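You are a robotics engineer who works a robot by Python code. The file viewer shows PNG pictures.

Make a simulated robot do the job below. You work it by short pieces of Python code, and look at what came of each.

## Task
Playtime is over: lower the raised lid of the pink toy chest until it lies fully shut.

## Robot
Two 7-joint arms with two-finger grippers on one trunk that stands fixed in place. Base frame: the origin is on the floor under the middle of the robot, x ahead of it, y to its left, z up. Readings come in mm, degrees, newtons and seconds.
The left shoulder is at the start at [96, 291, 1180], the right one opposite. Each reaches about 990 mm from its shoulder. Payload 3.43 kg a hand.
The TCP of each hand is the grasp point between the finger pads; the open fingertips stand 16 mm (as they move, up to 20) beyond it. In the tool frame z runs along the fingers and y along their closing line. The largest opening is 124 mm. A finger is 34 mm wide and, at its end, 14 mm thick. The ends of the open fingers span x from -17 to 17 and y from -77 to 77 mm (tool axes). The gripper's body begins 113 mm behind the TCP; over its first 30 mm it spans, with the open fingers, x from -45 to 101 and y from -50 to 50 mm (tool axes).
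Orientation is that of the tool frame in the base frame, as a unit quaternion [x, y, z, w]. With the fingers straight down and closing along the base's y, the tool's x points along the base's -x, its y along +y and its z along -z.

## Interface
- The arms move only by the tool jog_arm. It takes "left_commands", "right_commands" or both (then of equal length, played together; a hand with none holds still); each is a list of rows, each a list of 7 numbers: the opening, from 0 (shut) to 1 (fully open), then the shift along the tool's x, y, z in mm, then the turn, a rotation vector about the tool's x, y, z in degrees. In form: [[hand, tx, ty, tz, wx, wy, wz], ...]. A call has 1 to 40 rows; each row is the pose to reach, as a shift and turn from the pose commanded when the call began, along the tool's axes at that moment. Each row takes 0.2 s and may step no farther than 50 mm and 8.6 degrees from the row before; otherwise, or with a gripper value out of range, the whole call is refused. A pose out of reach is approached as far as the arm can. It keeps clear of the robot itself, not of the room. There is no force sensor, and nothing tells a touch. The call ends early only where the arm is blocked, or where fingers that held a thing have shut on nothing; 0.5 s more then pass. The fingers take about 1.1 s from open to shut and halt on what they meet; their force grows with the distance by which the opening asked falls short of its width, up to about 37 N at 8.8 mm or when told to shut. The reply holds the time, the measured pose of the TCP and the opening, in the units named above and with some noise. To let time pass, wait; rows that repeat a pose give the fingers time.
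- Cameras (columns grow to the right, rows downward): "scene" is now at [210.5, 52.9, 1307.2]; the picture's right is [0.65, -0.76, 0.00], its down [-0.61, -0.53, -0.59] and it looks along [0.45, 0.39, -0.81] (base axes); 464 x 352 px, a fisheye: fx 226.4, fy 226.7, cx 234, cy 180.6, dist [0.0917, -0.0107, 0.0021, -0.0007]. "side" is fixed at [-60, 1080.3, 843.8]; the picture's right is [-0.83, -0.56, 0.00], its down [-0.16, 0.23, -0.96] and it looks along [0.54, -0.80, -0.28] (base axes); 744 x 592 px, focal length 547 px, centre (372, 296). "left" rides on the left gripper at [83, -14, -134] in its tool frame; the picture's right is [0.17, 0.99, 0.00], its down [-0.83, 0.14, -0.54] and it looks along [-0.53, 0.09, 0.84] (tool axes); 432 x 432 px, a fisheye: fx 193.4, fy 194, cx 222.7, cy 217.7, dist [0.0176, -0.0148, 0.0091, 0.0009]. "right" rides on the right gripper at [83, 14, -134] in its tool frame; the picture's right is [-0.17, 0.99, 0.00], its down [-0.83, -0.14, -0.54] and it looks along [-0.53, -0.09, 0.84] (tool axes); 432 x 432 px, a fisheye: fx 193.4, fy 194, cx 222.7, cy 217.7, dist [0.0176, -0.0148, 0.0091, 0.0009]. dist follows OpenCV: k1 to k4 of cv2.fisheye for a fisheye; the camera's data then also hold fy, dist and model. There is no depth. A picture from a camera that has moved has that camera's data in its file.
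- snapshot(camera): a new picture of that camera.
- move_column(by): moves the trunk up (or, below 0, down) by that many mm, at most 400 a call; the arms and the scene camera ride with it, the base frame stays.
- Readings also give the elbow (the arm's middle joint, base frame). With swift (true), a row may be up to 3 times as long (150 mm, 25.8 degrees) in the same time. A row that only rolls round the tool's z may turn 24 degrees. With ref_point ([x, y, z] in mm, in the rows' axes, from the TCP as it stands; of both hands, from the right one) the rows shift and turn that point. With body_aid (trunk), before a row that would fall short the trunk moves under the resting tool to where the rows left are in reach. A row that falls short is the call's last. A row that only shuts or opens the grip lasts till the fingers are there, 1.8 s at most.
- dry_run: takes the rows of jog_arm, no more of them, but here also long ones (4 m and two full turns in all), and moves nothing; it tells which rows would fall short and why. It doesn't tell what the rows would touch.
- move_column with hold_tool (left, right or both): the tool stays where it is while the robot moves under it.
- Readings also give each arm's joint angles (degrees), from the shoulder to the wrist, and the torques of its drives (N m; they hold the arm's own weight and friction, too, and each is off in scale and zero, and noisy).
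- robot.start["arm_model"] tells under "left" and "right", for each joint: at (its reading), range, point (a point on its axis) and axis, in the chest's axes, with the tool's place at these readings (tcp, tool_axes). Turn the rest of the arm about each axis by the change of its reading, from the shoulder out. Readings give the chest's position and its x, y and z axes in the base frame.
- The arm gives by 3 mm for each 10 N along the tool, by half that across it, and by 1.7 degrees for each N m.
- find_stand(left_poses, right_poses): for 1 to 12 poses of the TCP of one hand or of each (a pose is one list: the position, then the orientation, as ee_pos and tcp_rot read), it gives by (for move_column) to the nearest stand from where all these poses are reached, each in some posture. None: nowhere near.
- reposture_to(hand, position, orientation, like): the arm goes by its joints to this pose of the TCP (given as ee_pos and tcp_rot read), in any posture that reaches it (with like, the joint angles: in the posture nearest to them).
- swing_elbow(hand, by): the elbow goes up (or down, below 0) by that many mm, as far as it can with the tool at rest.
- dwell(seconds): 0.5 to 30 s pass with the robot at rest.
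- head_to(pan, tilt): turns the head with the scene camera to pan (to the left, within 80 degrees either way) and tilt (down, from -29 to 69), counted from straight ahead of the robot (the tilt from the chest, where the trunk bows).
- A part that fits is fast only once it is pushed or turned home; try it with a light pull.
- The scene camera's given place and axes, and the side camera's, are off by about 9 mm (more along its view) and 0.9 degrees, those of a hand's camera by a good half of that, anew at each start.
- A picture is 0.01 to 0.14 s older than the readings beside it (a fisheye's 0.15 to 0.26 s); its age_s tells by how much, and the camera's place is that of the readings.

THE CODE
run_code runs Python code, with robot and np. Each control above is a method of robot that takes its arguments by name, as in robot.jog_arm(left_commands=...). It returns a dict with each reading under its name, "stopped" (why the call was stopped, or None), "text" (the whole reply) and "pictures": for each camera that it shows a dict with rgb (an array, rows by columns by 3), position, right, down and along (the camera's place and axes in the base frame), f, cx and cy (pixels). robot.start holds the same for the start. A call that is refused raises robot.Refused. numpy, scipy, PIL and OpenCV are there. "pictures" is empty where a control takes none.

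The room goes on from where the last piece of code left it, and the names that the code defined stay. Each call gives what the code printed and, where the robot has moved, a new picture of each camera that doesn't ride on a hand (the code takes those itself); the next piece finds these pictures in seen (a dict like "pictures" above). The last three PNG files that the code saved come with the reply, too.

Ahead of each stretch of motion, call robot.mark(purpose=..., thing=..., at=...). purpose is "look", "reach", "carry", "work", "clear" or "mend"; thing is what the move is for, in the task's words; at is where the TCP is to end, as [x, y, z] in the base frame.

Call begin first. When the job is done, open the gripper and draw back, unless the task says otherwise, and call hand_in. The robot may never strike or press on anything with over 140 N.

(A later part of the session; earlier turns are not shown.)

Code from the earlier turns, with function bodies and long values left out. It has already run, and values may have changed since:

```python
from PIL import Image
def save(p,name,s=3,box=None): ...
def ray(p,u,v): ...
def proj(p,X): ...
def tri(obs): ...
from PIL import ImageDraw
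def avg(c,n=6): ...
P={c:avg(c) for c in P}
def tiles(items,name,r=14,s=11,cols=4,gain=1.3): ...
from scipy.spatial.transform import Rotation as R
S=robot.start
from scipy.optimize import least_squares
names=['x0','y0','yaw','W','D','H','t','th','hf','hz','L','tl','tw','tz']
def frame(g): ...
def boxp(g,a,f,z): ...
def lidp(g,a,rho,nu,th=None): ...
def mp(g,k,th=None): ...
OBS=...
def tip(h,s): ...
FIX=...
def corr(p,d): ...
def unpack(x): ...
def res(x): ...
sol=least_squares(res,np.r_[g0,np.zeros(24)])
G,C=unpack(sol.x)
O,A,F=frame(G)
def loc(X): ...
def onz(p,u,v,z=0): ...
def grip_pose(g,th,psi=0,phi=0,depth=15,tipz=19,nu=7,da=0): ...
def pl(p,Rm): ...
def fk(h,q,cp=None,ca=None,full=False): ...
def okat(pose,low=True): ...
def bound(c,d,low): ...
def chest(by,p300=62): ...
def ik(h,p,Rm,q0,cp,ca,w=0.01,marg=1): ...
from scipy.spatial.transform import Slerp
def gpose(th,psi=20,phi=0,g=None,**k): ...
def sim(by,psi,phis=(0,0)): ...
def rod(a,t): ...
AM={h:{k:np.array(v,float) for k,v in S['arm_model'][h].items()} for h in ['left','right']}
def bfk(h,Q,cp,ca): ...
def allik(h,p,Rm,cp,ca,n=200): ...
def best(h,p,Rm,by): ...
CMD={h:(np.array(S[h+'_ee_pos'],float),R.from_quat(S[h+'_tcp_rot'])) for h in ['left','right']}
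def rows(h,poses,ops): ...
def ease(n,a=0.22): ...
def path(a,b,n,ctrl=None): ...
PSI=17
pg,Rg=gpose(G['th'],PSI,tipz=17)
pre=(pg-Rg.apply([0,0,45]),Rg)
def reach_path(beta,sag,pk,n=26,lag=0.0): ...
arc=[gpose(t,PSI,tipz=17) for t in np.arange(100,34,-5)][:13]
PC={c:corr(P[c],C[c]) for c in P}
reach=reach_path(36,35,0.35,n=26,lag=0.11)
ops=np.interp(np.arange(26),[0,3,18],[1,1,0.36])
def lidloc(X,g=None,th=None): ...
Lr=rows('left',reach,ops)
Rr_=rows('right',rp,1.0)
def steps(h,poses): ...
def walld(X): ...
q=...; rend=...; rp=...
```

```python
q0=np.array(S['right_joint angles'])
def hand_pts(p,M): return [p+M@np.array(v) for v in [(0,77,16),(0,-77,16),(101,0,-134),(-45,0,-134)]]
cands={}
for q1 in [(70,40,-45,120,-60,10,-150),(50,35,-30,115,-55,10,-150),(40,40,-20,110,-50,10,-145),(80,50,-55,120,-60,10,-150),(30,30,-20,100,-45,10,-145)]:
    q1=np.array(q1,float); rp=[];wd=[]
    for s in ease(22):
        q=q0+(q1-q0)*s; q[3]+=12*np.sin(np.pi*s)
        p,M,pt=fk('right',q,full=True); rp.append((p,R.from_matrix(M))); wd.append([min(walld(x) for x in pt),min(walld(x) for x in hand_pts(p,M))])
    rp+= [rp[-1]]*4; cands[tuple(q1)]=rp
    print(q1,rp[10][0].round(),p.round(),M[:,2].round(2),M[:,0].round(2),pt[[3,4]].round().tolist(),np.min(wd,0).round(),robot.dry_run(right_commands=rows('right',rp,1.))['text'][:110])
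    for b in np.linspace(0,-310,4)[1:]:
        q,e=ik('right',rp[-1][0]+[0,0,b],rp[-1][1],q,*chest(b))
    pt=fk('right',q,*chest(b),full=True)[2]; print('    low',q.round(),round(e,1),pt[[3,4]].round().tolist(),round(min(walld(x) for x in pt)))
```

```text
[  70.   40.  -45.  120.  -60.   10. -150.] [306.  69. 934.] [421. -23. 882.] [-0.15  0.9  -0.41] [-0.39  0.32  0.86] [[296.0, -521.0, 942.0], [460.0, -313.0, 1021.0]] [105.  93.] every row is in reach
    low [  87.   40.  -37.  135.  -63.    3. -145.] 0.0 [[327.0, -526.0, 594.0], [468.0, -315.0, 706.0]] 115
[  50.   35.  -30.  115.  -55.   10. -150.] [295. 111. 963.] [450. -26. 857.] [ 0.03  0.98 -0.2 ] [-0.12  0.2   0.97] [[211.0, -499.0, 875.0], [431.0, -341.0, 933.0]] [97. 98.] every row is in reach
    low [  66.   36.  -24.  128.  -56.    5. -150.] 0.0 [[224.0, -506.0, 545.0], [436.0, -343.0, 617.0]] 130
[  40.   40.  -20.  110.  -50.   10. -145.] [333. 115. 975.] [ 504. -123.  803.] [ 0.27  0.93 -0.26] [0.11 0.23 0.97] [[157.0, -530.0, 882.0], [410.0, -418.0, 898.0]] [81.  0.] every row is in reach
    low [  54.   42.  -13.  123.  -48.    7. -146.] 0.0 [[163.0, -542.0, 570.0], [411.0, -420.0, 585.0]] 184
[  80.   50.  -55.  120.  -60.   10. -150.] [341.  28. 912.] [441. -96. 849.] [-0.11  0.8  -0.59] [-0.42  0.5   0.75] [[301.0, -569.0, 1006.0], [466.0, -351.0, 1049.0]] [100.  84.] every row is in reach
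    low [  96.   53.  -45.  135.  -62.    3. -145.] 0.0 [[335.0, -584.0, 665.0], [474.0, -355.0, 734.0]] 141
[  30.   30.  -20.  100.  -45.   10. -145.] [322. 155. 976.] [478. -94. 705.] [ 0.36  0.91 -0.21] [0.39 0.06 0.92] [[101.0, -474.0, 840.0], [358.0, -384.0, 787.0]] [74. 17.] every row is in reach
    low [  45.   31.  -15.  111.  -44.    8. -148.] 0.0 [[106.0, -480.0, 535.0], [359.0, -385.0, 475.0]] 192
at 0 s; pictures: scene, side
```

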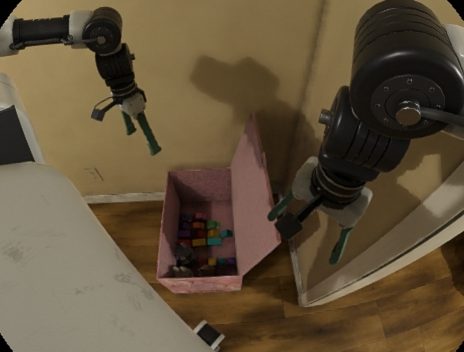

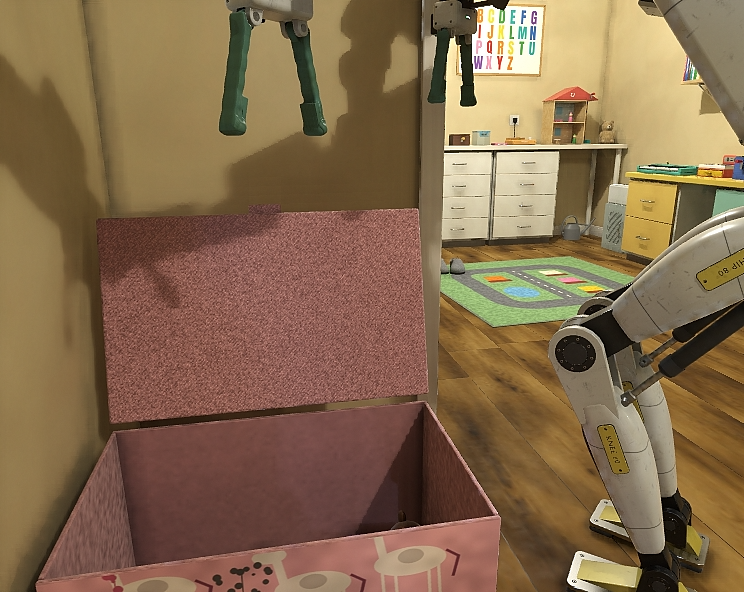

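```python
def track(h,poses,q,chests):
    rg=AM[h]['range']; mid=rg.mean(1); half=(rg[:,1]-rg[:,0])/2; out=[]; q=np.array(q,float)
    for (p,Rm),(cp,ca) in zip(poses,chests):
        M0=Rm.as_matrix()
        for it in range(6):
            pp,M,PT,AX=bfk(h,q[None],cp,ca)
            e=np.r_[(p-pp[0])/300,R.from_matrix(M0@M[0].T).as_rotvec()]
            J=np.c_[np.cross(AX[0],pp[0]-PT[0])/300,AX[0]].T; Jp=J.T@np.linalg.inv(J@J.T+1e-4*np.eye(6))
            push=-np.sign(q-mid)*np.maximum(0,np.abs(q-mid)-half+15)*0.15
            q=np.clip(q+np.degrees(Jp@e)+(np.eye(7)-Jp@J)@push,rg[:,0]+1,rg[:,1]-1)
        out.append((q.copy(),np.linalg.norm(e)*300,PT[0]))
    return out
import itertools
resu=[]
for x,y,z,tilt,yaw in itertools.product([290,340],[-150,-250,-350],[700,780],[15,30,45],[-40,-60,-80]):
    rend=(np.array([x,y,z],float),R.from_rotvec([np.radians(tilt),0,0])*R.from_rotvec([0,0,np.radians(yaw)])*CMD['right'][1])
    rp=path(CMD['right'],rend,10); bs=np.linspace(0,-310,5)[1:]
    o=track('right',rp+[(rend[0]+[0,0,b],rend[1]) for b in bs],q0,[chest(0)]*10+[chest(b) for b in bs])
    rg=AM['right']['range']; m=min(np.minimum(q-rg[:,0],rg[:,1]-q).min() for q,e,pt in o[3:])
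    if max(e for q,e,pt in o)<3: resu.append((round(m),round(min(walld(x_) for q,e,pt in o[3:] for x_ in pt)),(x,y,z,tilt,yaw),o[9][0].round().tolist(),o[-1][0].round().tolist()))
for r in sorted(resu,reverse=True)[:25]: print(r)
```

```text
(9, 115, (340, -150, 700, 45, -80), [90.0, 62.0, -104.0, 126.0, -24.0, -7.0, -149.0], [101.0, 67.0, -96.0, 135.0, -22.0, -16.0, -157.0])
(8, 127, (340, -350, 700, 30, -80), [106.0, 81.0, -114.0, 123.0, -38.0, 2.0, -158.0], [117.0, 91.0, -104.0, 133.0, -34.0, -4.0, -164.0])
(7, 113, (340, -250, 700, 45, -80), [93.0, 74.0, -107.0, 122.0, -25.0, 7.0, -158.0], [104.0, 82.0, -99.0, 131.0, -22.0, 1.0, -165.0])
(5, 131, (290, -150, 700, 45, -80), [85.0, 64.0, -106.0, 131.0, -20.0, -12.0, -154.0], [94.0, 69.0, -98.0, 139.0, -16.0, -20.0, -165.0])
(5, 123, (340, -350, 780, 45, -80), [108.0, 91.0, -107.0, 123.0, -40.0, 23.0, -161.0], [117.0, 101.0, -97.0, 132.0, -35.0, 20.0, -167.0])
(4, 127, (340, -250, 700, 30, -80), [102.0, 69.0, -111.0, 130.0, -36.0, -11.0, -146.0], [114.0, 77.0, -101.0, 140.0, -34.0, -20.0, -151.0])
(3, 143, (340, -350, 700, 15, -60), [115.0, 74.0, -119.0, 131.0, -49.0, -16.0, -163.0], [128.0, 83.0, -109.0, 141.0, -48.0, -24.0, -167.0])
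(3, 140, (340, -350, 700, 15, -80), [114.0, 74.0, -118.0, 130.0, -49.0, -16.0, -144.0], [127.0, 83.0, -108.0, 141.0, -48.0, -24.0, -148.0])
(3, 133, (340, -150, 700, 30, -60), [101.0, 53.0, -110.0, 131.0, -37.0, -23.0, -151.0], [115.0, 57.0, -102.0, 141.0, -40.0, -36.0, -154.0])
(3, 127, (340, -150, 700, 30, -80), [100.0, 53.0, -108.0, 131.0, -38.0, -23.0, -132.0], [114.0, 57.0, -100.0, 141.0, -41.0, -35.0, -134.0])
(2, 143, (290, -350, 700, 30, -80), [103.0, 87.0, -116.0, 129.0, -36.0, -2.0, -162.0], [112.0, 95.0, -107.0, 136.0, -28.0, -7.0, -170.0])
(2, 131, (340, -350, 780, 30, -80), [117.0, 88.0, -109.0, 132.0, -51.0, 6.0, -151.0], [128.0, 99.0, -98.0, 142.0, -48.0, 2.0, -156.0])
(2, 118, (340, -250, 780, 45, -80), [102.0, 81.0, -104.0, 132.0, -33.0, 8.0, -150.0], [112.0, 90.0, -94.0, 142.0, -30.0, 2.0, -156.0])
(1, 133, (340, -250, 700, 30, -60), [103.0, 69.0, -112.0, 130.0, -36.0, -11.0, -165.0], [116.0, 77.0, -104.0, 140.0, -34.0, -21.0, -171.0])
(1, 129, (290, -250, 700, 45, -80), [89.0, 78.0, -110.0, 127.0, -21.0, 3.0, -162.0], [99.0, 85.0, -102.0, 135.0, -16.0, -2.0, -171.0])
at 0 s; pictures: none, as the robot has not moved
```

```python
rend=(np.array([330,-350,710.]),R.from_rotvec([np.radians(30),0,0])*R.from_rotvec([0,0,np.radians(-90)])*CMD['right'][1])
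rp=path(CMD['right'],rend,26,ctrl=np.array([340,-120,790.]))
bs=np.linspace(0,-310,5)[1:]
o=track('right',rp+[(rend[0]+[0,0,b],rend[1]) for b in bs],q0,[chest(0)]*26+[chest(b) for b in bs])
for q,e,pt in o[1::2]:
    print(q.round(),round(e,1),pt[[3,4]].round().tolist(),round(min(walld(pt[3]+(pt[4]-pt[3])*s) for s in np.linspace(0,1,6))))
Rr_=rows('right',rp,1.0); print(steps('right',rp))
print(robot.dry_run(left_commands=Lr,right_commands=Rr_)['text'])
```

```text
[ 144.   -6.  -98.  105.  -75.   16. -157.] 0.0 [[457.0, -222.0, 1301.0], [407.0, 44.0, 1244.0]] 108
[ 143.   -2. -100.  110.  -71.   15. -151.] 0.0 [[460.0, -245.0, 1299.0], [407.0, 18.0, 1230.0]] 111
[ 140.    4. -101.  117.  -69.   11. -143.] 0.0 [[469.0, -286.0, 1279.0], [408.0, -25.0, 1208.0]] 114
[ 136.   11. -103.  124.  -67.    6. -135.] 0.0 [[473.0, -336.0, 1252.0], [408.0, -76.0, 1183.0]] 124
[ 132.   20. -105.  130.  -64.    0. -130.] 0.0 [[467.0, -391.0, 1225.0], [408.0, -129.0, 1156.0]] 138
[ 129.   29. -107.  134.  -62.   -4. -128.] 0.0 [[448.0, -450.0, 1198.0], [406.0, -185.0, 1129.0]] 151
[ 125.   39. -110.  137.  -59.   -8. -129.] 0.0 [[413.0, -511.0, 1173.0], [402.0, -244.0, 1102.0]] 183
[ 121.   50. -112.  138.  -55.  -10. -133.] 0.0 [[363.0, -569.0, 1154.0], [394.0, -306.0, 1074.0]] 230
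[ 118.   62. -114.  136.  -51.  -10. -138.] 0.0 [[302.0, -616.0, 1143.0], [380.0, -368.0, 1048.0]] 284
[ 115.   72. -115.  133.  -46.   -7. -143.] 0.0 [[241.0, -647.0, 1141.0], [361.0, -427.0, 1025.0]] 340
[ 112.   79. -117.  129.  -42.   -3. -147.] 0.0 [[194.0, -663.0, 1144.0], [344.0, -475.0, 1006.0]] 388
[ 111.   82. -118.  127.  -40.    0. -148.] 0.0 [[171.0, -668.0, 1147.0], [333.0, -502.0, 996.0]] 416
[ 111.   83. -118.  126.  -39.    1. -148.] 0.0 [[164.0, -670.0, 1148.0], [330.0, -511.0, 993.0]] 425
[ 117.   88. -113.  131.  -38.   -2. -151.] 0.0 [[171.0, -675.0, 994.0], [332.0, -514.0, 836.0]] 426
[ 122.   93. -108.  135.  -35.   -4. -155.] 0.0 [[184.0, -677.0, 849.0], [333.0, -517.0, 679.0]] 427
(np.float64(23.64685931587475), np.float64(4.624141315446231))
every row is in reach
at 0 s; pictures: scene, side
```

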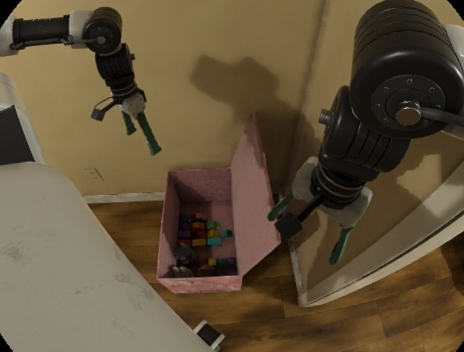

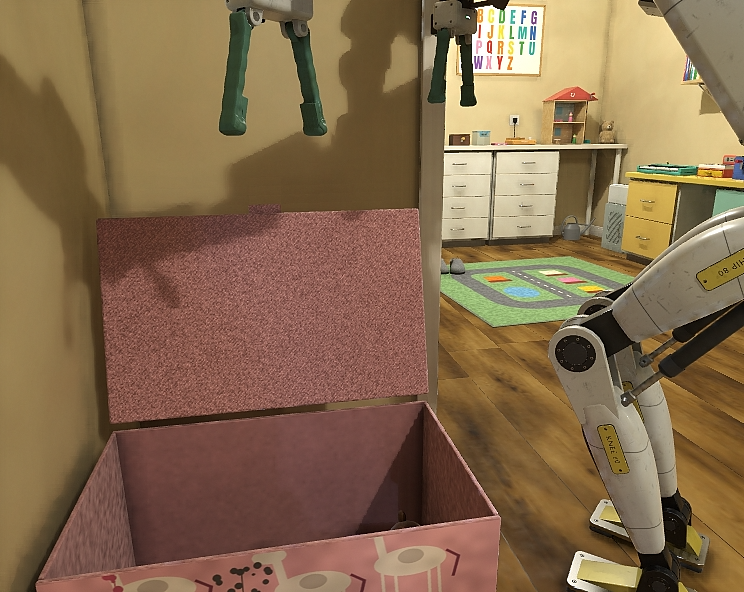

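```python
robot.mark(purpose='reach',thing='raised lid of the pink toy chest',at=[float(v) for v in pg])
r=robot.jog_arm(left_commands=Lr,right_commands=Rr_); print(r['text'])
if not r['stopped']: CMD['left']=reach[-1]; CMD['right']=rp[-1]
print(pre[0],pre[1].as_quat())
r1=r
P1={c:avg(c) for c in ['left','side','scene']}
save(P1['left'],'a.png',2.5); save(P1['side'],'b.png',6,(190,90,370,240))
```

```text
time_s: 5.8
left_ee_pos: [691.3, 292.4, 774.9]
left_tcp_rot: [0.913, 0.358, 0.084, -0.176]
left_gripper_width: 44.9
left_joint angles: [127.7, 8.9, -123.7, 60.5, -79.3, 4.0, 4.5]
left_joint torques: [29.04, -0.21, 7.17, -3.71, -0.62, -0.28, -0.11]
left_elbow: [482.1, 325.0, 1184.0]
right_ee_pos: [328.8, -351.5, 708.4]
right_tcp_rot: [0.681, 0.684, 0.182, -0.186]
right_gripper_width: 123.9
right_joint angles: [114.0, 83.0, -121.5, 125.3, -38.1, 1.8, -148.4]
right_joint torques: [7.78, 2.36, 7.61, 7.03, 0.67, 0.4, -0.04]
right_elbow: [165.3, -669.2, 1149.4]
left joints allow a turn about the tool's z of: [180.0, -170.0]
right joints allow a turn about the tool's z of: [320.0, -20.0]
trunk travel left (down, up): [-332.0, 259.0]
chest position: [80.0, -0.2, 1190.3]
chest axes: [[0.8267, -0.0001, -0.5626], [0.0001, 1.0, 0.0], [0.5626, -0.0001, 0.8267]]
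head pan, tilt: [40.8, 53.7]
[692.82296052 293.70034439 775.87643332] [ 0.91283796  0.3583443   0.08550562 -0.17608239]
at 6 s; pictures: scene, side, a.png, b.png
```

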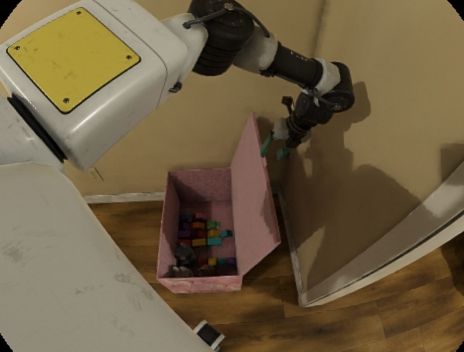

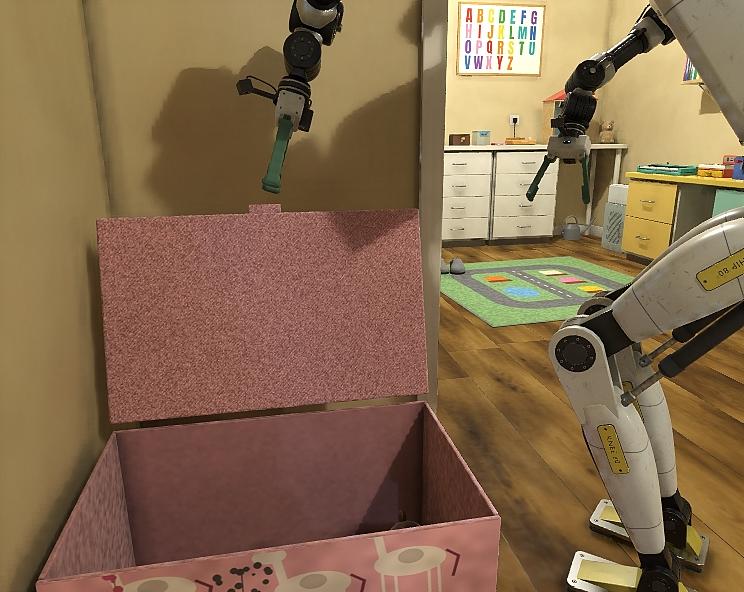

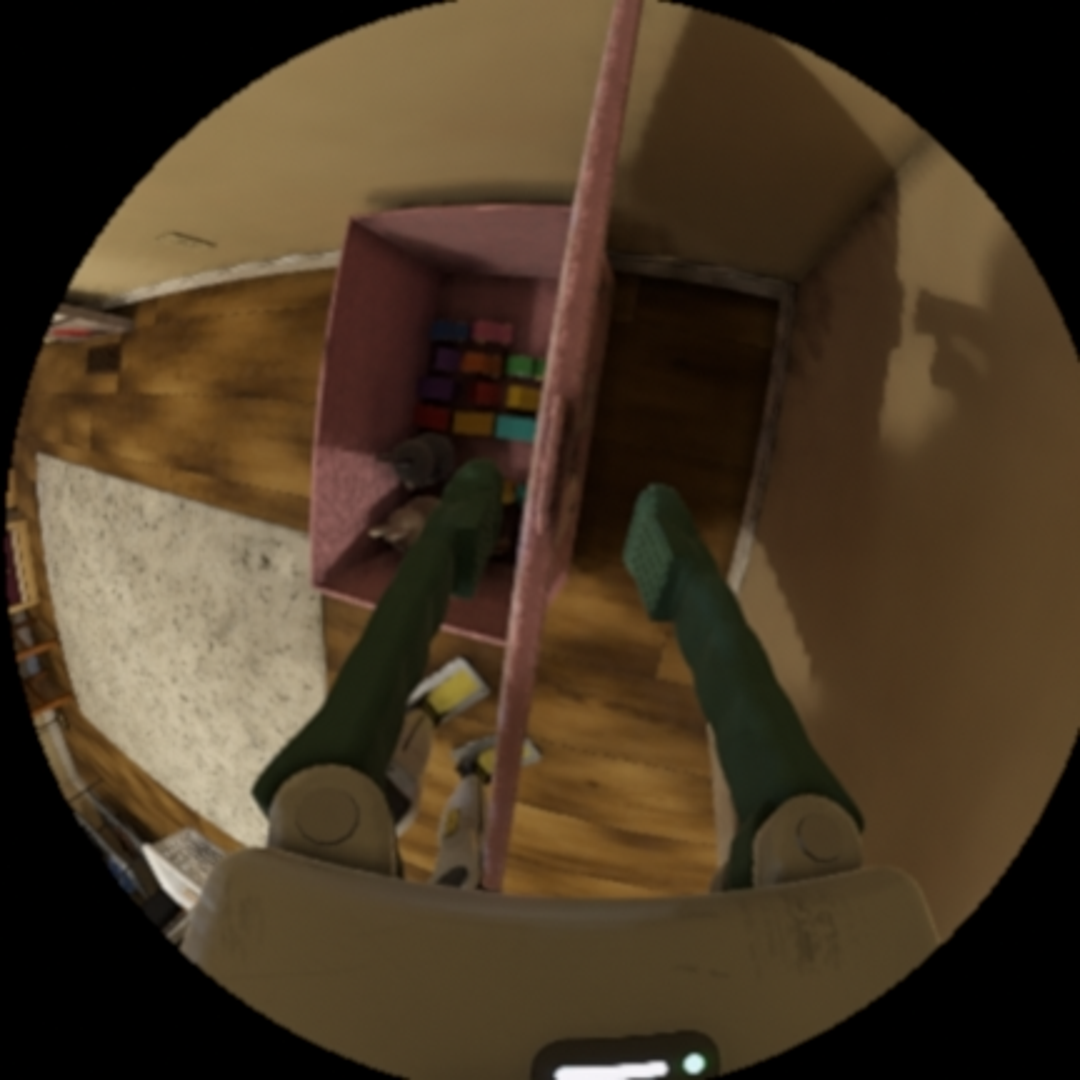

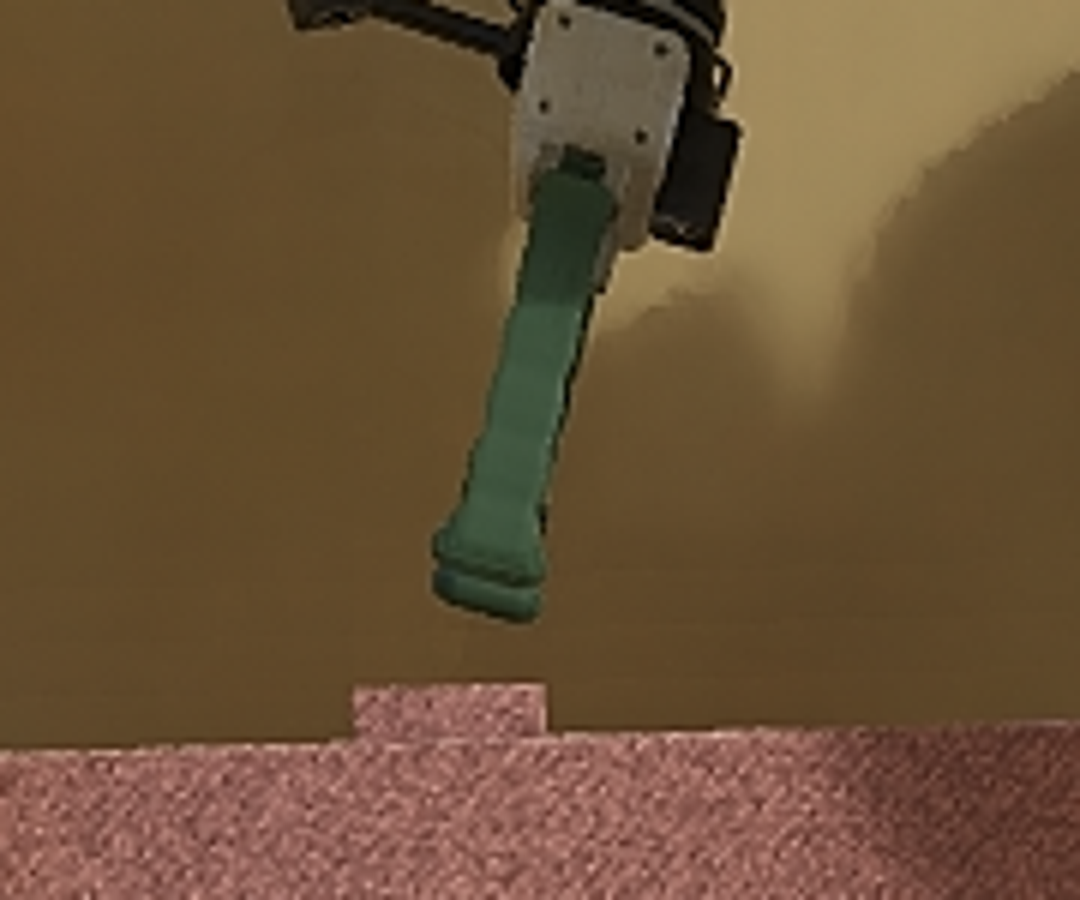

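```python
def overlay(p,c,name,box,s,g=None,th=None,tcp=None,w=45,tipz=19,gain=1.5):
    g=G if g is None else g; q=corr(p,C[c])
    im=Image.fromarray(np.clip(p['rgb']*gain,0,255).astype(np.uint8)).crop(box); im=im.resize((int(im.width*s),int(im.height*s)),Image.BICUBIC); d=ImageDraw.Draw(im)
    def dot(X,col):
        u,v=(proj(q,X)+.5-box[:2])*s; d.ellipse((u-1.5,v-1.5,u+1.5,v+1.5),fill=col)
    for k in ['FN','FF','BN','BF','FN0','BN0','LNu','LFu','LNo','LFo','TN','TF']: dot(mp(g,k,th),'cyan')
    dot(boxp(g,g['W'],0,0),'cyan')
    for a in np.linspace(0,g['W'],21):
        for nu in (0,g['t']): dot(lidp(g,a,g['L'],nu,th),'yellow')
    if tcp is not None:
        for x in (-17,17):
            for y in (-1,1): dot(tcp[0]+tcp[1].apply([x,y*(w/2+7),tipz]),'red'); dot(tcp[0]+tcp[1].apply([x,y*(w/2),tipz-7]),'magenta')
    im.save(name)
def meas(r,h='left'): return np.array(r[h+'_ee_pos'],float),R.from_quat(r[h+'_tcp_rot'])
overlay(P1['left'],'left','a.png',(110,70,300,280),6,tcp=meas(r1))
overlay(P1['side'],'side','b.png',(235,165,305,225),14,tcp=meas(r1))
overlay(P1['scene'],'scene','c.png',(240,115,310,185),14,tcp=meas(r1),gain=2)
```

```text
at 6 s; pictures: a.png, b.png, c.png
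```

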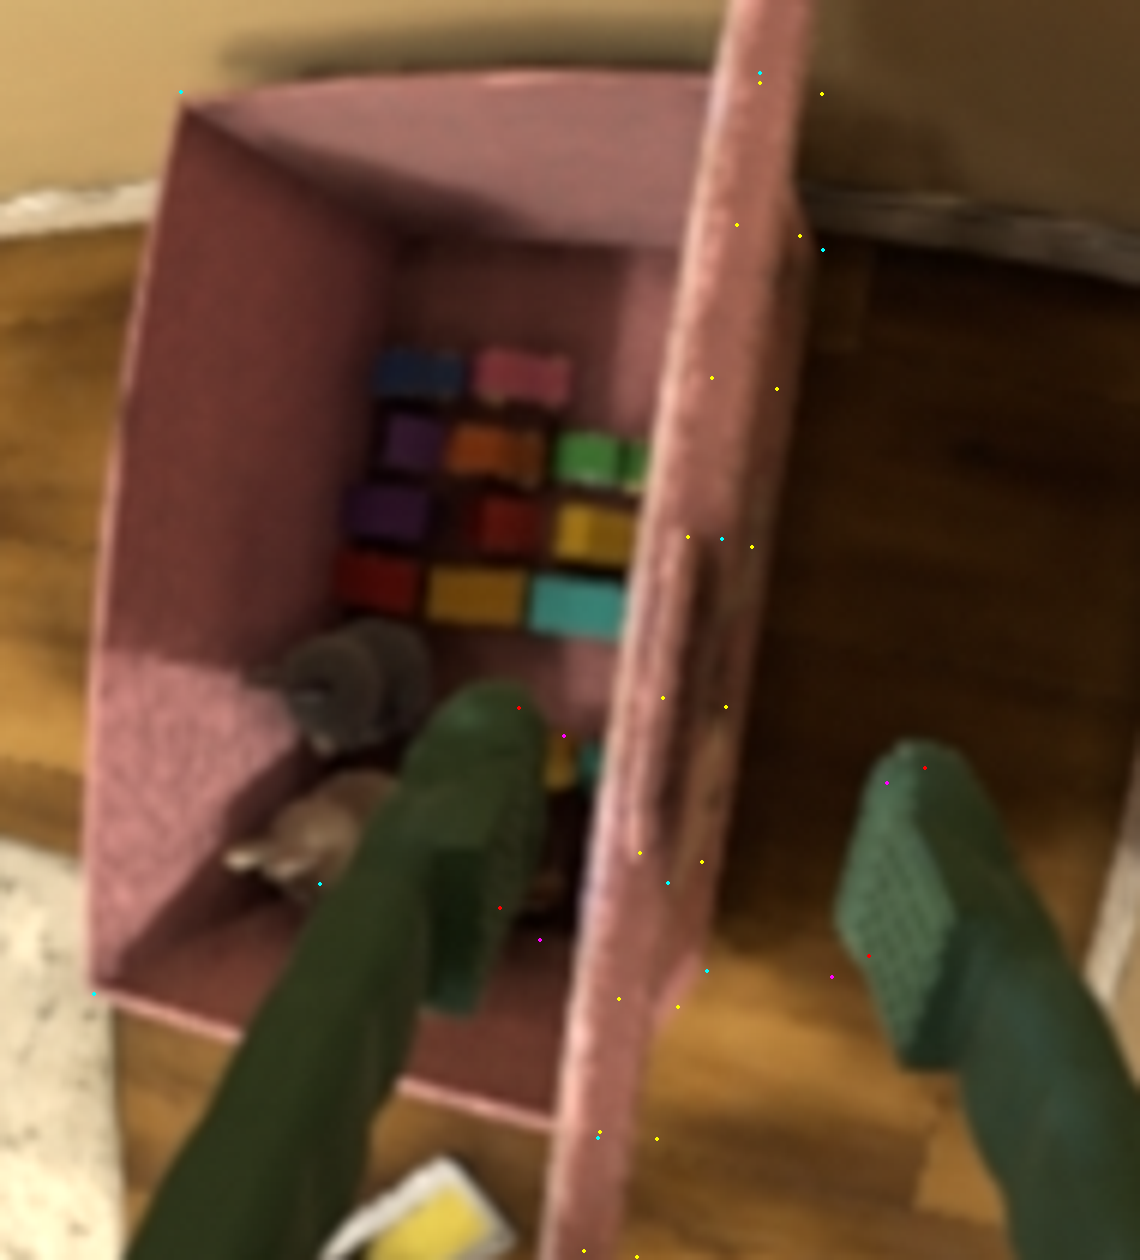

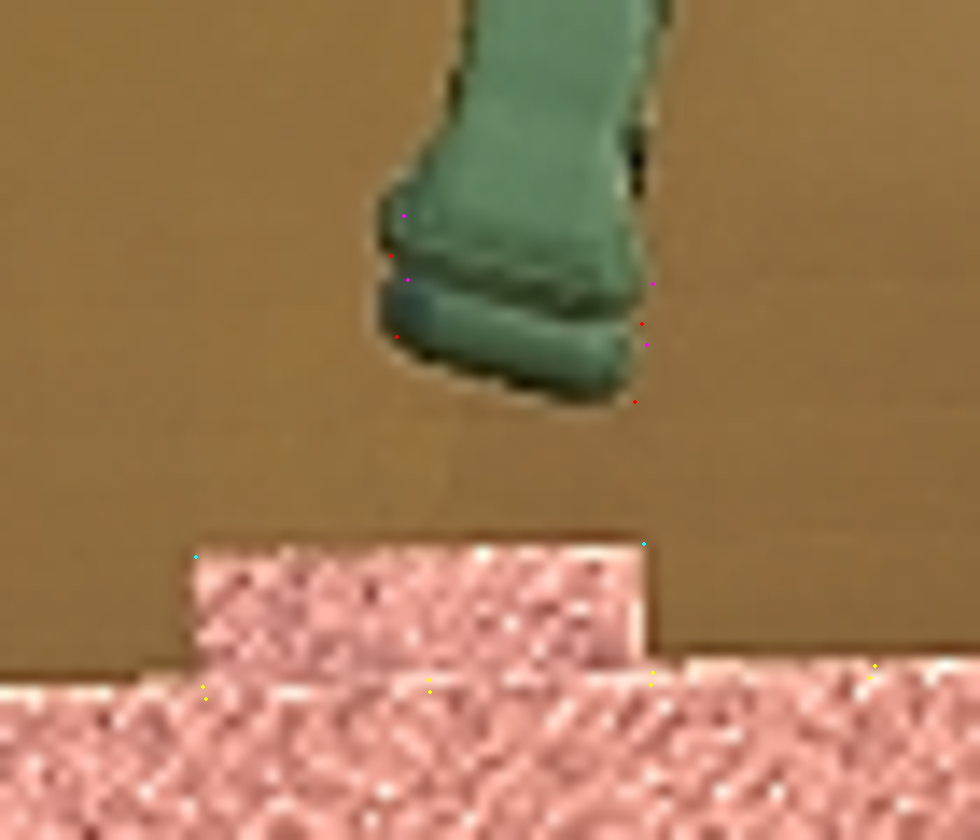

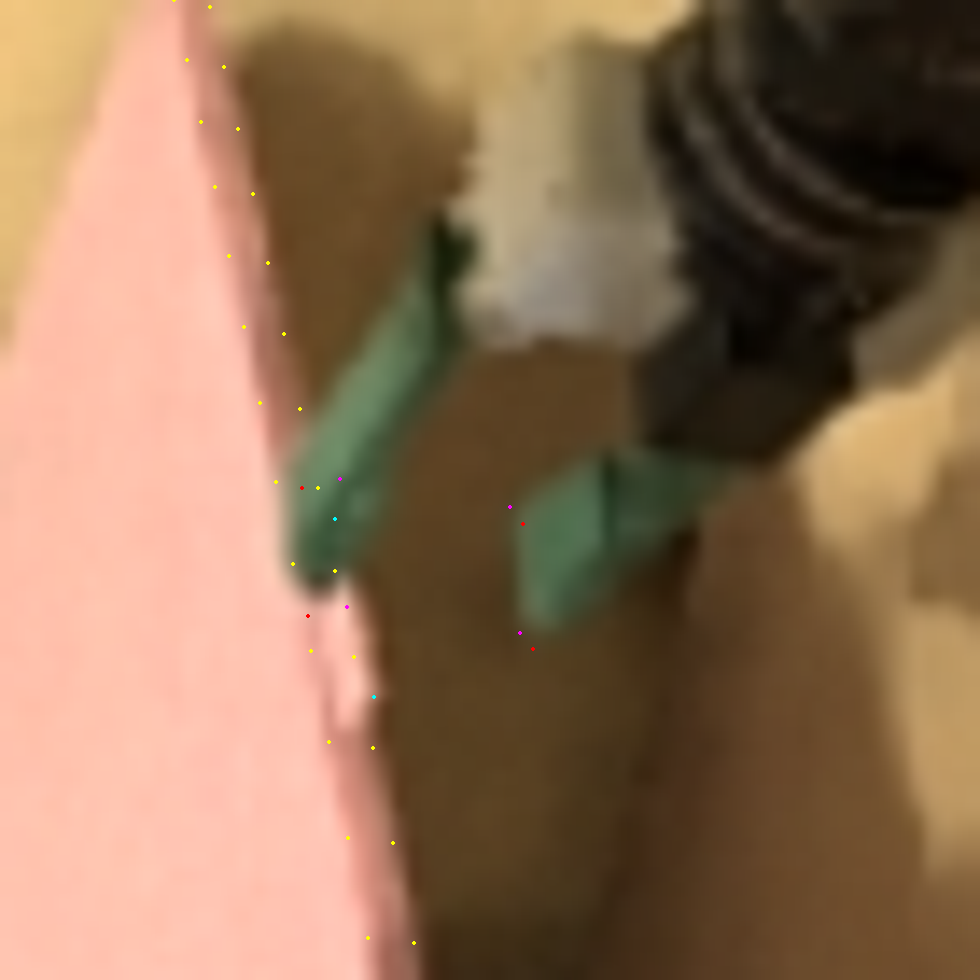

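```python
def px(x,y,o=(110,70),s=6): return (x/s+o[0]-.5,y/s+o[1]-.5)
OBS.append(('left',P1['left'],dict(FF=px(180,100),FN=px(86,990),BN0=px(698,966))))
pm,Rm1=meas(r1)
FIX+= [('side',P1['side'],pm+Rm1.apply([0,-29.5,19]),px(505,298,(235,165),14)),('side',P1['side'],pm+Rm1.apply([0,29.5,19]),px(503,377,(235,165),14))]
EDG=[(0,[px(728,0),px(678,280),px(622,630),px(580,930),px(541,1250),(617/2.5-.5,0),(483/2.5-.5,885/2.5)]),(1,[px(815,0),px(625,1250),px(650,1040),(644/2.5-.5,0),(502/2.5-.5,888/2.5)])]
SYM=[(px(485,850),px(955,915)),(px(472,1012),px(900,1062)),(px(500,680),px(915,740)),((327/2.5-.5,814/2.5-.5),(821/2.5-.5,837/2.5-.5))]
def symres(q,a,b):
    o,d1=ray(q,*a); o,d2=ray(q,*b); o=Rm1.inv().apply(o-pm); d1=Rm1.inv().apply(d1); d2=Rm1.inv().apply(d2)*[1,-1,1]; o2=o*[1,-1,1]
    n=np.cross(d1,d2); t=np.linalg.lstsq(np.c_[d1,-d2],o2-o,rcond=None)[0]
    return (o2-o)@n/np.linalg.norm(n), o+t[0]*d1
def res2(x):
    g,C=unpack(x); r=[res(x)]; q=corr(P1['left'],C['left'])
    for k,uvs in EDG:
        a=lidp(g,0,g['L'],k*g['t']); b=lidp(g,g['W'],g['L'],k*g['t']); n=np.cross(a-q['position'],b-q['position']); n/=np.linalg.norm(n)
        r.append([ray(q,*uv)[1]@n*193/0.8 for uv in uvs])
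    # fingertips (tool z about 14) are symmetric about tool y=0
    ys=[]
    for uv in SYM[2]:
        o,d=ray(q,*uv); o=Rm1.inv().apply(o-pm); d=Rm1.inv().apply(d); ys.append((o+d*(14-o[2])/d[2])[1])
    r.append([np.mean(ys)/0.7])
    return np.concatenate(r)
sol=least_squares(res2,sol.x); G,C=unpack(sol.x); sd=np.sqrt(np.diag(np.linalg.inv(sol.jac.T@sol.jac))); O,A,F=frame(G)
print({n:(round(G[n],1),round(s,1)) for n,s in zip(names,sd)},sol.cost); print(C['left'].round(2))
q=corr(P1['left'],C['left']); print([symres(q,*s) for s in SYM])
def onlid(q,uv,axis,val):
    o,d=ray(q,*uv); a=lidloc(o); b=lidloc(o+d)-a; return a+b*(val-a[axis])/b[axis]
for uv in [px(672,535),px(698,540),px(622,850),px(643,850)]: print(onlid(q,uv,1,G['L']+G['tl']).round(1))
print('tcp',lidloc(pm).round(1),'tip corners',[lidloc(pm+Rm1.apply([x,0,19])).round(1) for x in(-17,17)])
overlay(P1['left'],'left','a.png',(170,130,280,250),10,tcp=meas(r1))
overlay(P1['side'],'side','b.png',(235,165,305,225),14,tcp=meas(r1))
```

```text
{'x0': (np.float64(414.0), np.float64(1.3)), 'y0': (np.float64(173.2), np.float64(1.3)), 'yaw': (np.float64(45.1), np.float64(0.1)), 'W': (np.float64(599.8), np.float64(1.9)), 'D': (np.float64(368.3), np.float64(1.7)), 'H': (np.float64(333.3), np.float64(1.8)), 't': (np.float64(15.7), np.float64(0.6)), 'th': (np.float64(105.0), np.float64(0.3)), 'hf': (np.float64(-2.1), np.float64(0.8)), 'hz': (np.float64(16.3), np.float64(1.3)), 'L': (np.float64(370.8), np.float64(1.6)), 'tl': (np.float64(18.1), np.float64(1.0)), 'tw': (np.float64(59.6), np.float64(1.5)), 'tz': (np.float64(5.1), np.float64(2.5))} 42.939831116657366
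[ 1.32 -3.37  0.83  0.04 -0.4   0.29]
[(np.float64(-0.07521299718268161), array([ 26.99919061, -24.05439468, -32.69234464])), (np.float64(0.2968237944431531), array([  5.03568473, -24.3493613 , -31.120048  ])), (np.float64(0.2596427348648021), array([ 24.27222454, -29.04221275,  15.56585094])), (np.float64(-0.051870930639767394), array([  29.23967408,  -33.67083601, -106.64503175]))]
[331.8 388.9   4.8]
[331.6 388.9   9.3]
[276.6 388.9   4.3]
[277.1 388.9   7.9]
tcp [280.2 437.1  12.4] tip corners [array([269.5, 414. ,  12.4]), array([302. , 423.9,  12.4])]
at 6 s; pictures: a.png, b.png
```

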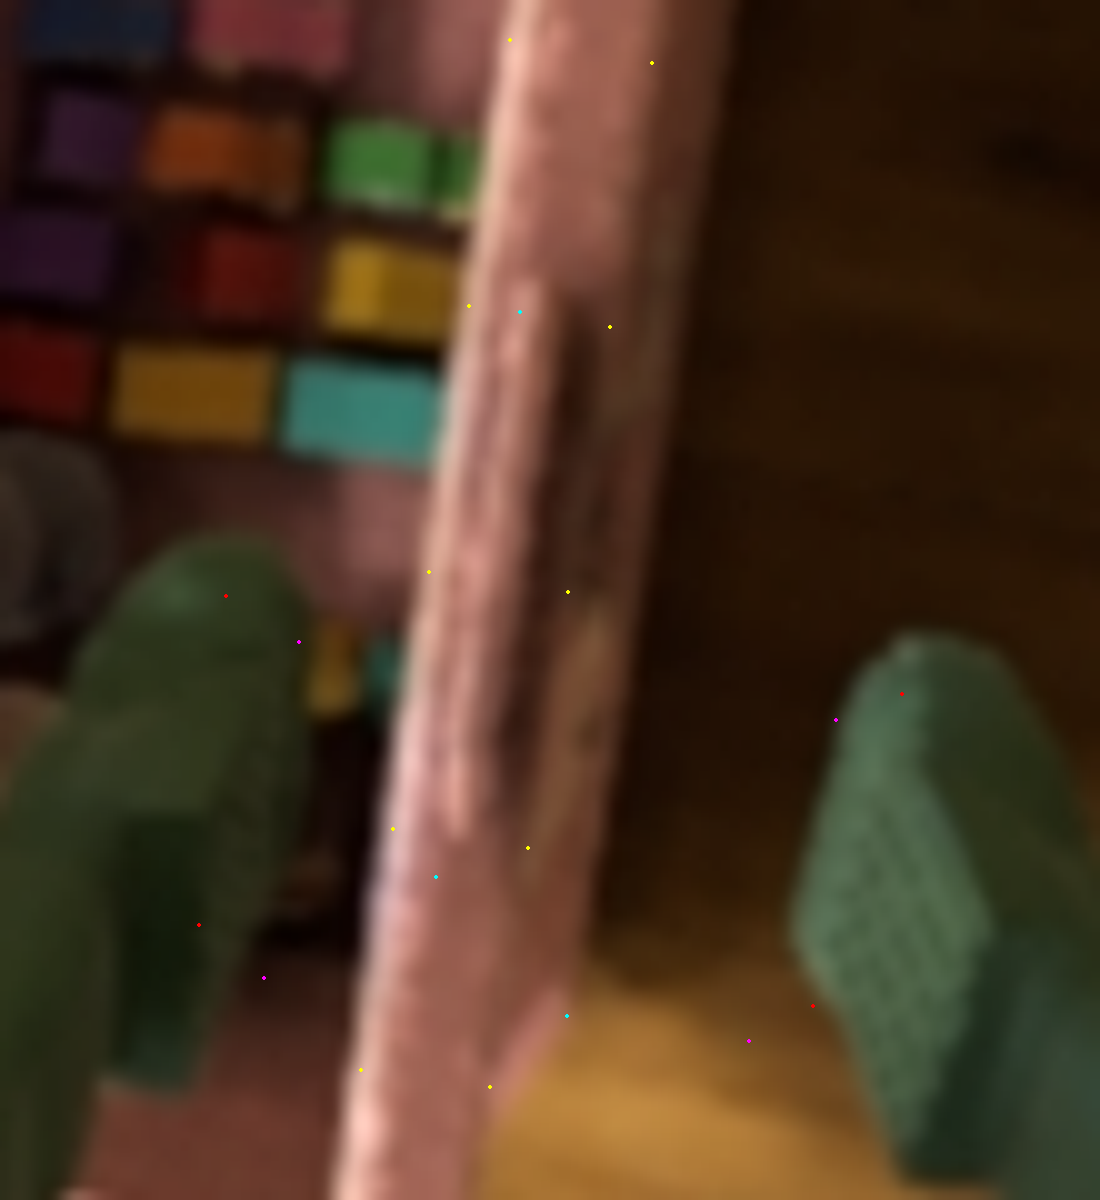

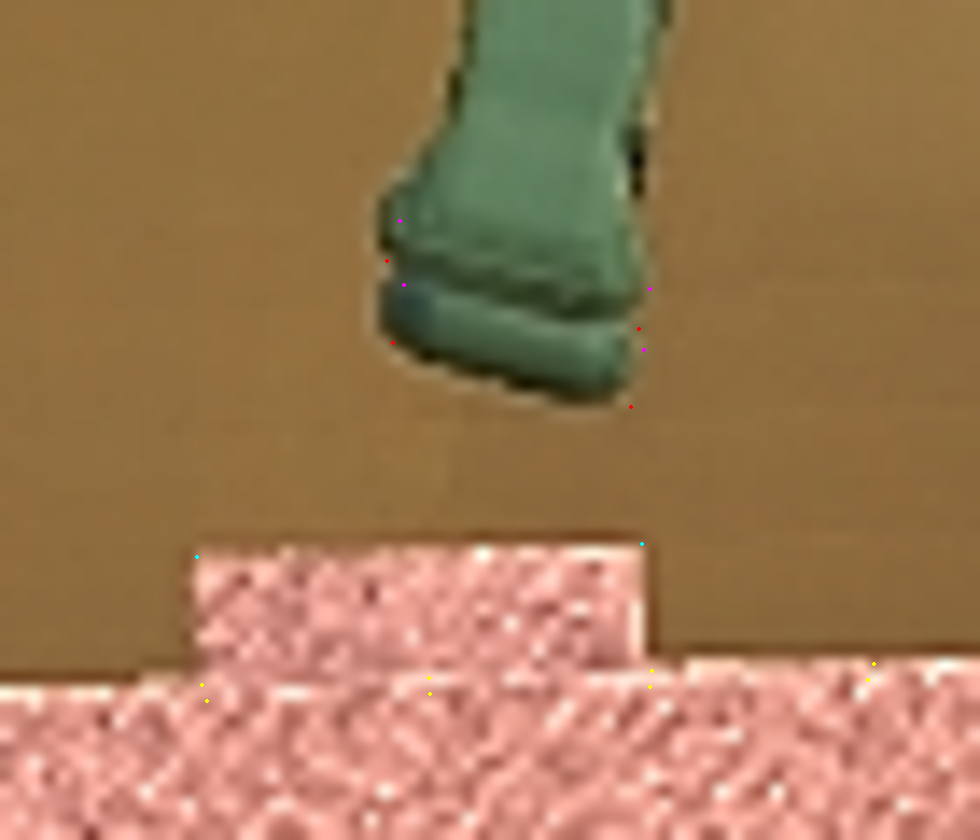

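```python
def meas_avg(h='left',n=8):
    rs=[robot.snapshot(camera='side') for i in range(n)]
    return np.mean([r[h+'_ee_pos'] for r in rs],0),R.from_quat([r[h+'_tcp_rot'] for r in rs]).mean()
try:
    m=meas_avg(); print(m[0],m[1].as_quat())
except Exception as e: print(repr(e)); m=meas(r1)
for psi in [10,13,17]:
    for by in [-300,-325]:
        print(psi,by,[best('left',*gpose(t,psi,tipz=17,depth=16),by) for t in (40,0)])
    p_,R_=gpose(0,psi,tipz=17,depth=16); print('   back',best('left',p_-R_.apply([0,0,25]),R_,-325))
```

```text
KeyError('left_ee_pos')
10 -300 ['m27 [-17, 47, 78, 117, -54, 28, -49] el[-59, 593, 820] elz 705..1071', 'm11 [44, 47, -15, 22, 0, 104, -53] el[124, 569, 610] elz 582..613']
10 -325 ['m26 [-16, 46, 83, 118, -56, 30, -47] el[-59, 589, 804] elz 696..1066', 'm18 [34, 49, -4, 38, 1, 97, -51] el[83, 582, 615] elz 559..621']
   back m12 [37, 49, -7, 29, 1, 103, -51] el[96, 580, 606] elz 569..612
13 -300 ['m25 [-10, 43, 78, 119, -59, 24, -50] el[-66, 578, 786] elz 691..1072', 'm17 [38, 47, -8, 30, 2, 98, -51] el[96, 567, 616] elz 575..622']
13 -325 ['m23 [-13, 43, 83, 121, -57, 27, -47] el[-68, 578, 785] elz 682..1068', 'm22 [30, 48, 0, 42, 1, 93, -51] el[65, 577, 617] elz 554..623']
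   back m17 [32, 48, -1, 35, 0, 98, -52] el[74, 577, 613] elz 562..619
17 -300 ['m22 [-12, 41, 77, 122, -53, 21, -48] el[-82, 566, 791] elz 673..1071', 'm22 [32, 45, -1, 37, 0, 93, -53] el[69, 564, 622] elz 568..627']
17 -325 ['m21 [-9, 40, 82, 123, -57, 23, -46] el[-79, 562, 765] elz 664..1068', 'm26 [26, 46, 6, 47, -2, 89, -53] el[44, 570, 620] elz 547..624']
   back m22 [27, 46, 5, 42, -1, 93, -53] el[48, 570, 618] elz 554..623
at 6 s; pictures: none, as the robot has not moved
```

```python
PSI=13
print(meas(S)[1].inv().apply(P['left']['position']-meas(S)[0]),Rm1.inv().apply(P1['left']['position']-pm))
CMD['left']=(0.7*pm+0.3*CMD['left'][0],CMD['left'][1])
def GP(th,**k): return gpose(th,PSI,**{**dict(tipz=17,depth=16,nu=7,da=3),**k})
pg,Rg=GP(G['th'])
down=path(CMD['left'],(pg,Rg),5); o_=np.linspace(0.34,0.24,5)
t=robot.dry_run(left_commands=rows('left',down+[GP(t) for t in np.arange(102,35,-3)],0.24))['text']; print(t)
if t.startswith('every'):
    robot.mark(purpose='reach',thing="tab on the toy chest's lid",at=[float(v) for v in pg])
    r2=robot.jog_arm(left_commands=rows('left',down,o_)); print(r2['text'],pg); CMD['left']=down[-1]
    P2={c:avg(c) for c in ['left','side']}
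    overlay(P2['left'],'left','a.png',(160,130,280,260),9,tcp=meas(r2),w=30)
    overlay(P2['side'],'side','b.png',(235,170,305,230),14,tcp=meas(r2),w=30)
    print([lidloc(meas(r2)[0]+meas(r2)[1].apply([x,0,17])).round(1) for x in(-17,17)])
```

```text
[  83.4  -14.4 -131.6] [  84.73926373  -14.90961826 -132.50362435]
every row is in reach
time_s: 7.2
left_ee_pos: [692.3, 319.0, 734.0]
left_tcp_rot: [0.915, 0.364, 0.056, -0.164]
left_gripper_width: 30.1
left_joint angles: [124.5, 9.8, -127.5, 55.1, -74.2, 8.2, 0.3]
left_joint torques: [28.98, -0.51, 6.42, -3.64, -0.51, -0.21, -0.14]
left_elbow: [478.7, 332.2, 1162.8]
right_ee_pos: [329.0, -351.2, 708.7]
right_tcp_rot: [0.681, 0.685, 0.181, -0.185]
right_gripper_width: 123.9
right_joint angles: [114.0, 82.9, -121.5, 125.3, -38.1, 1.8, -148.4]
right_joint torques: [7.39, 1.83, 7.56, 6.18, 0.79, 0.52, -0.11]
right_elbow: [165.3, -667.4, 1152.4]
left joints allow a turn about the tool's z of: [180.0, -180.0]
trunk travel left (down, up): [-332.0, 259.0]
chest position: [79.8, -0.1, 1190.6]
chest axes: [[0.8269, 0.0, -0.5623], [0.0, 1.0, 0.0], [0.5623, 0.0, 0.8269]]
head pan, tilt: [40.8, 53.7] [692.85421516 317.44558892 733.94689149]
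[array([287.1, 372.5,   5.6]), array([320.2, 380.3,   5.5])]
at 7 s; pictures: scene, side, a.png, b.png
```

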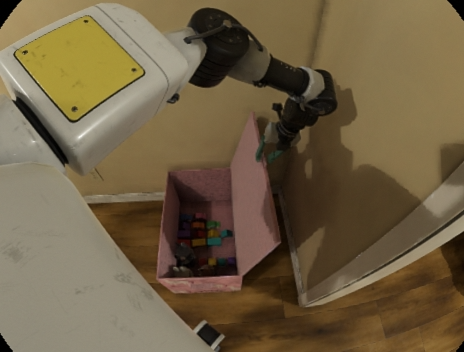

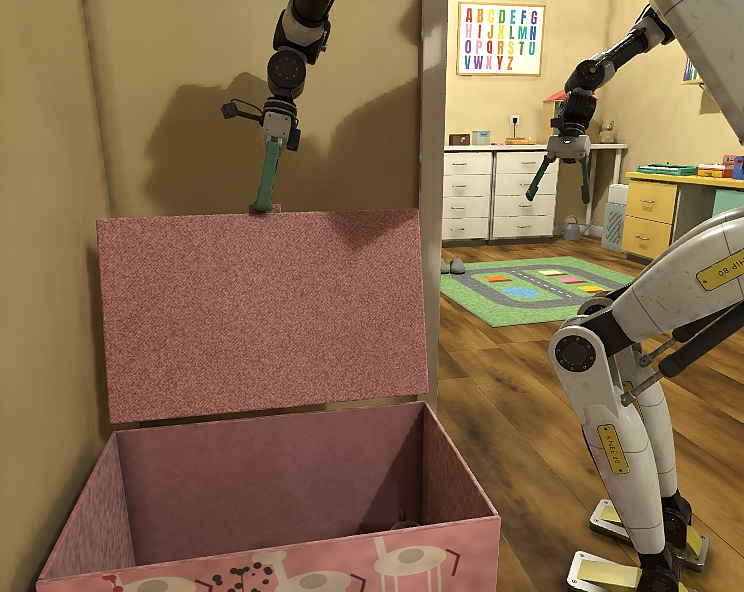

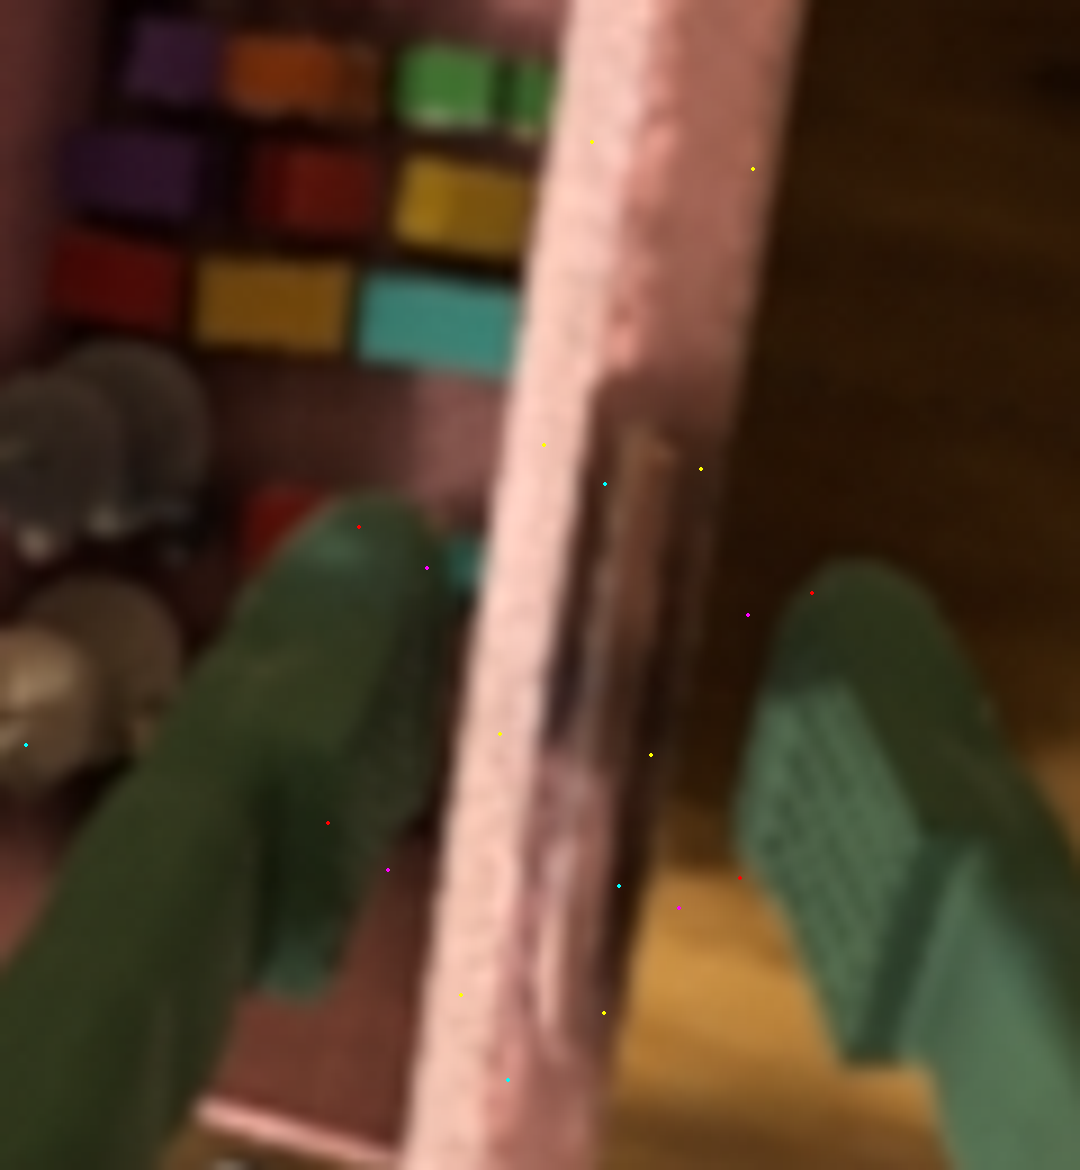

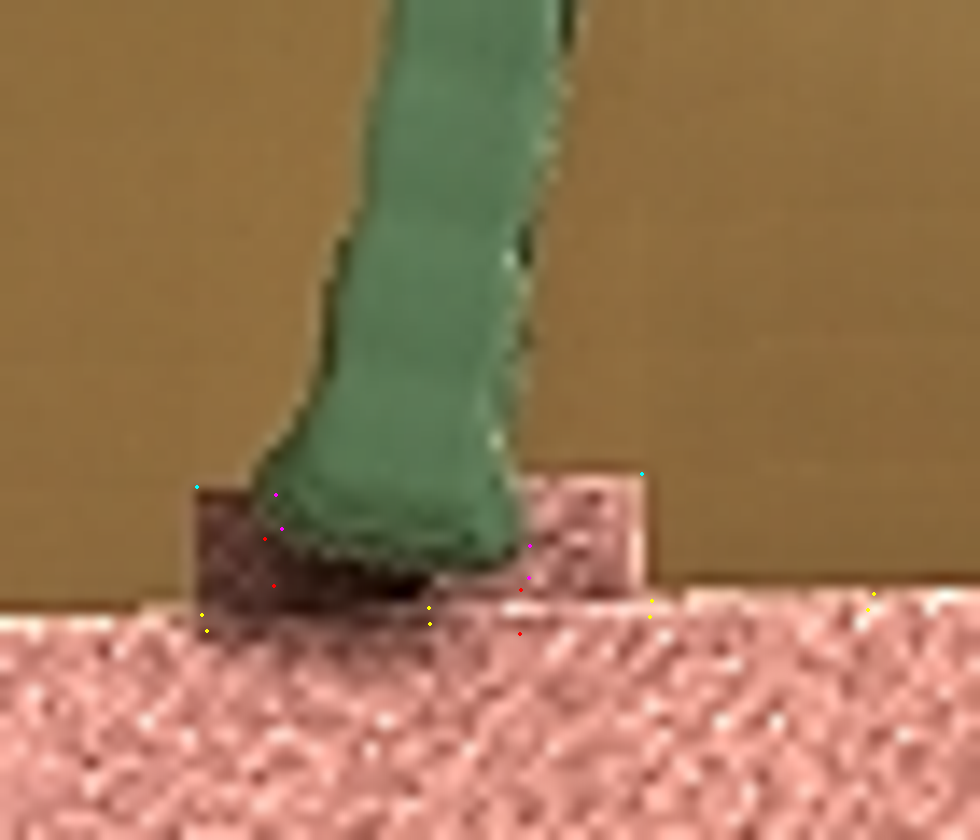

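```python
r3=robot.jog_arm(left_commands=[[0.15,0,0,1.2,0,0,0],[0,0,0,1.2,0,0,0]]); print(r3['text'])
CMD['left']=(CMD['left'][0]+CMD['left'][1].apply([0,0,1.2]),CMD['left'][1])
P3={c:avg(c) for c in ['left','side']}
overlay(P3['left'],'left','a.png',(160,130,280,260),8)
overlay(P3['side'],'side','b.png',(235,170,305,230),14)
print([lidloc(meas(r3)[0]+meas(r3)[1].apply([x,0,17])).round(1) for x in(-17,17)],CMD['left'][0])
```

```text
time_s: 8.0
left_ee_pos: [694.2, 319.6, 732.7]
left_tcp_rot: [0.916, 0.362, 0.053, -0.162]
left_gripper_width: 3.9
left_joint angles: [124.3, 9.7, -127.6, 54.3, -74.1, 8.7, -0.4]
left_joint torques: [28.39, -1.11, 6.02, -4.11, -0.76, -0.01, -0.15]
left_elbow: [480.1, 328.7, 1160.7]
right_ee_pos: [329.0, -351.2, 708.6]
right_tcp_rot: [0.681, 0.685, 0.181, -0.185]
right_gripper_width: 123.9
right_joint angles: [114.0, 82.9, -121.5, 125.3, -38.1, 1.8, -148.4]
right_joint torques: [7.46, 2.19, 7.21, 6.64, 0.76, 0.51, -0.05]
right_elbow: [165.3, -667.4, 1152.4]
left joints allow a turn about the tool's z of: [180.0, -180.0]
trunk travel left (down, up): [-332.0, 259.0]
chest position: [79.9, -0.1, 1190.6]
chest axes: [[0.8269, 0.0, -0.5624], [0.0, 1.0, 0.0], [0.5624, 0.0, 0.8269]]
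head pan, tilt: [40.8, 53.7]
[array([288.8, 371.6,   6.7]), array([321.9, 379.2,   6.9])] [692.83061497 317.85052865 732.81752581]
at 8 s; pictures: scene, side, a.png, b.png
```

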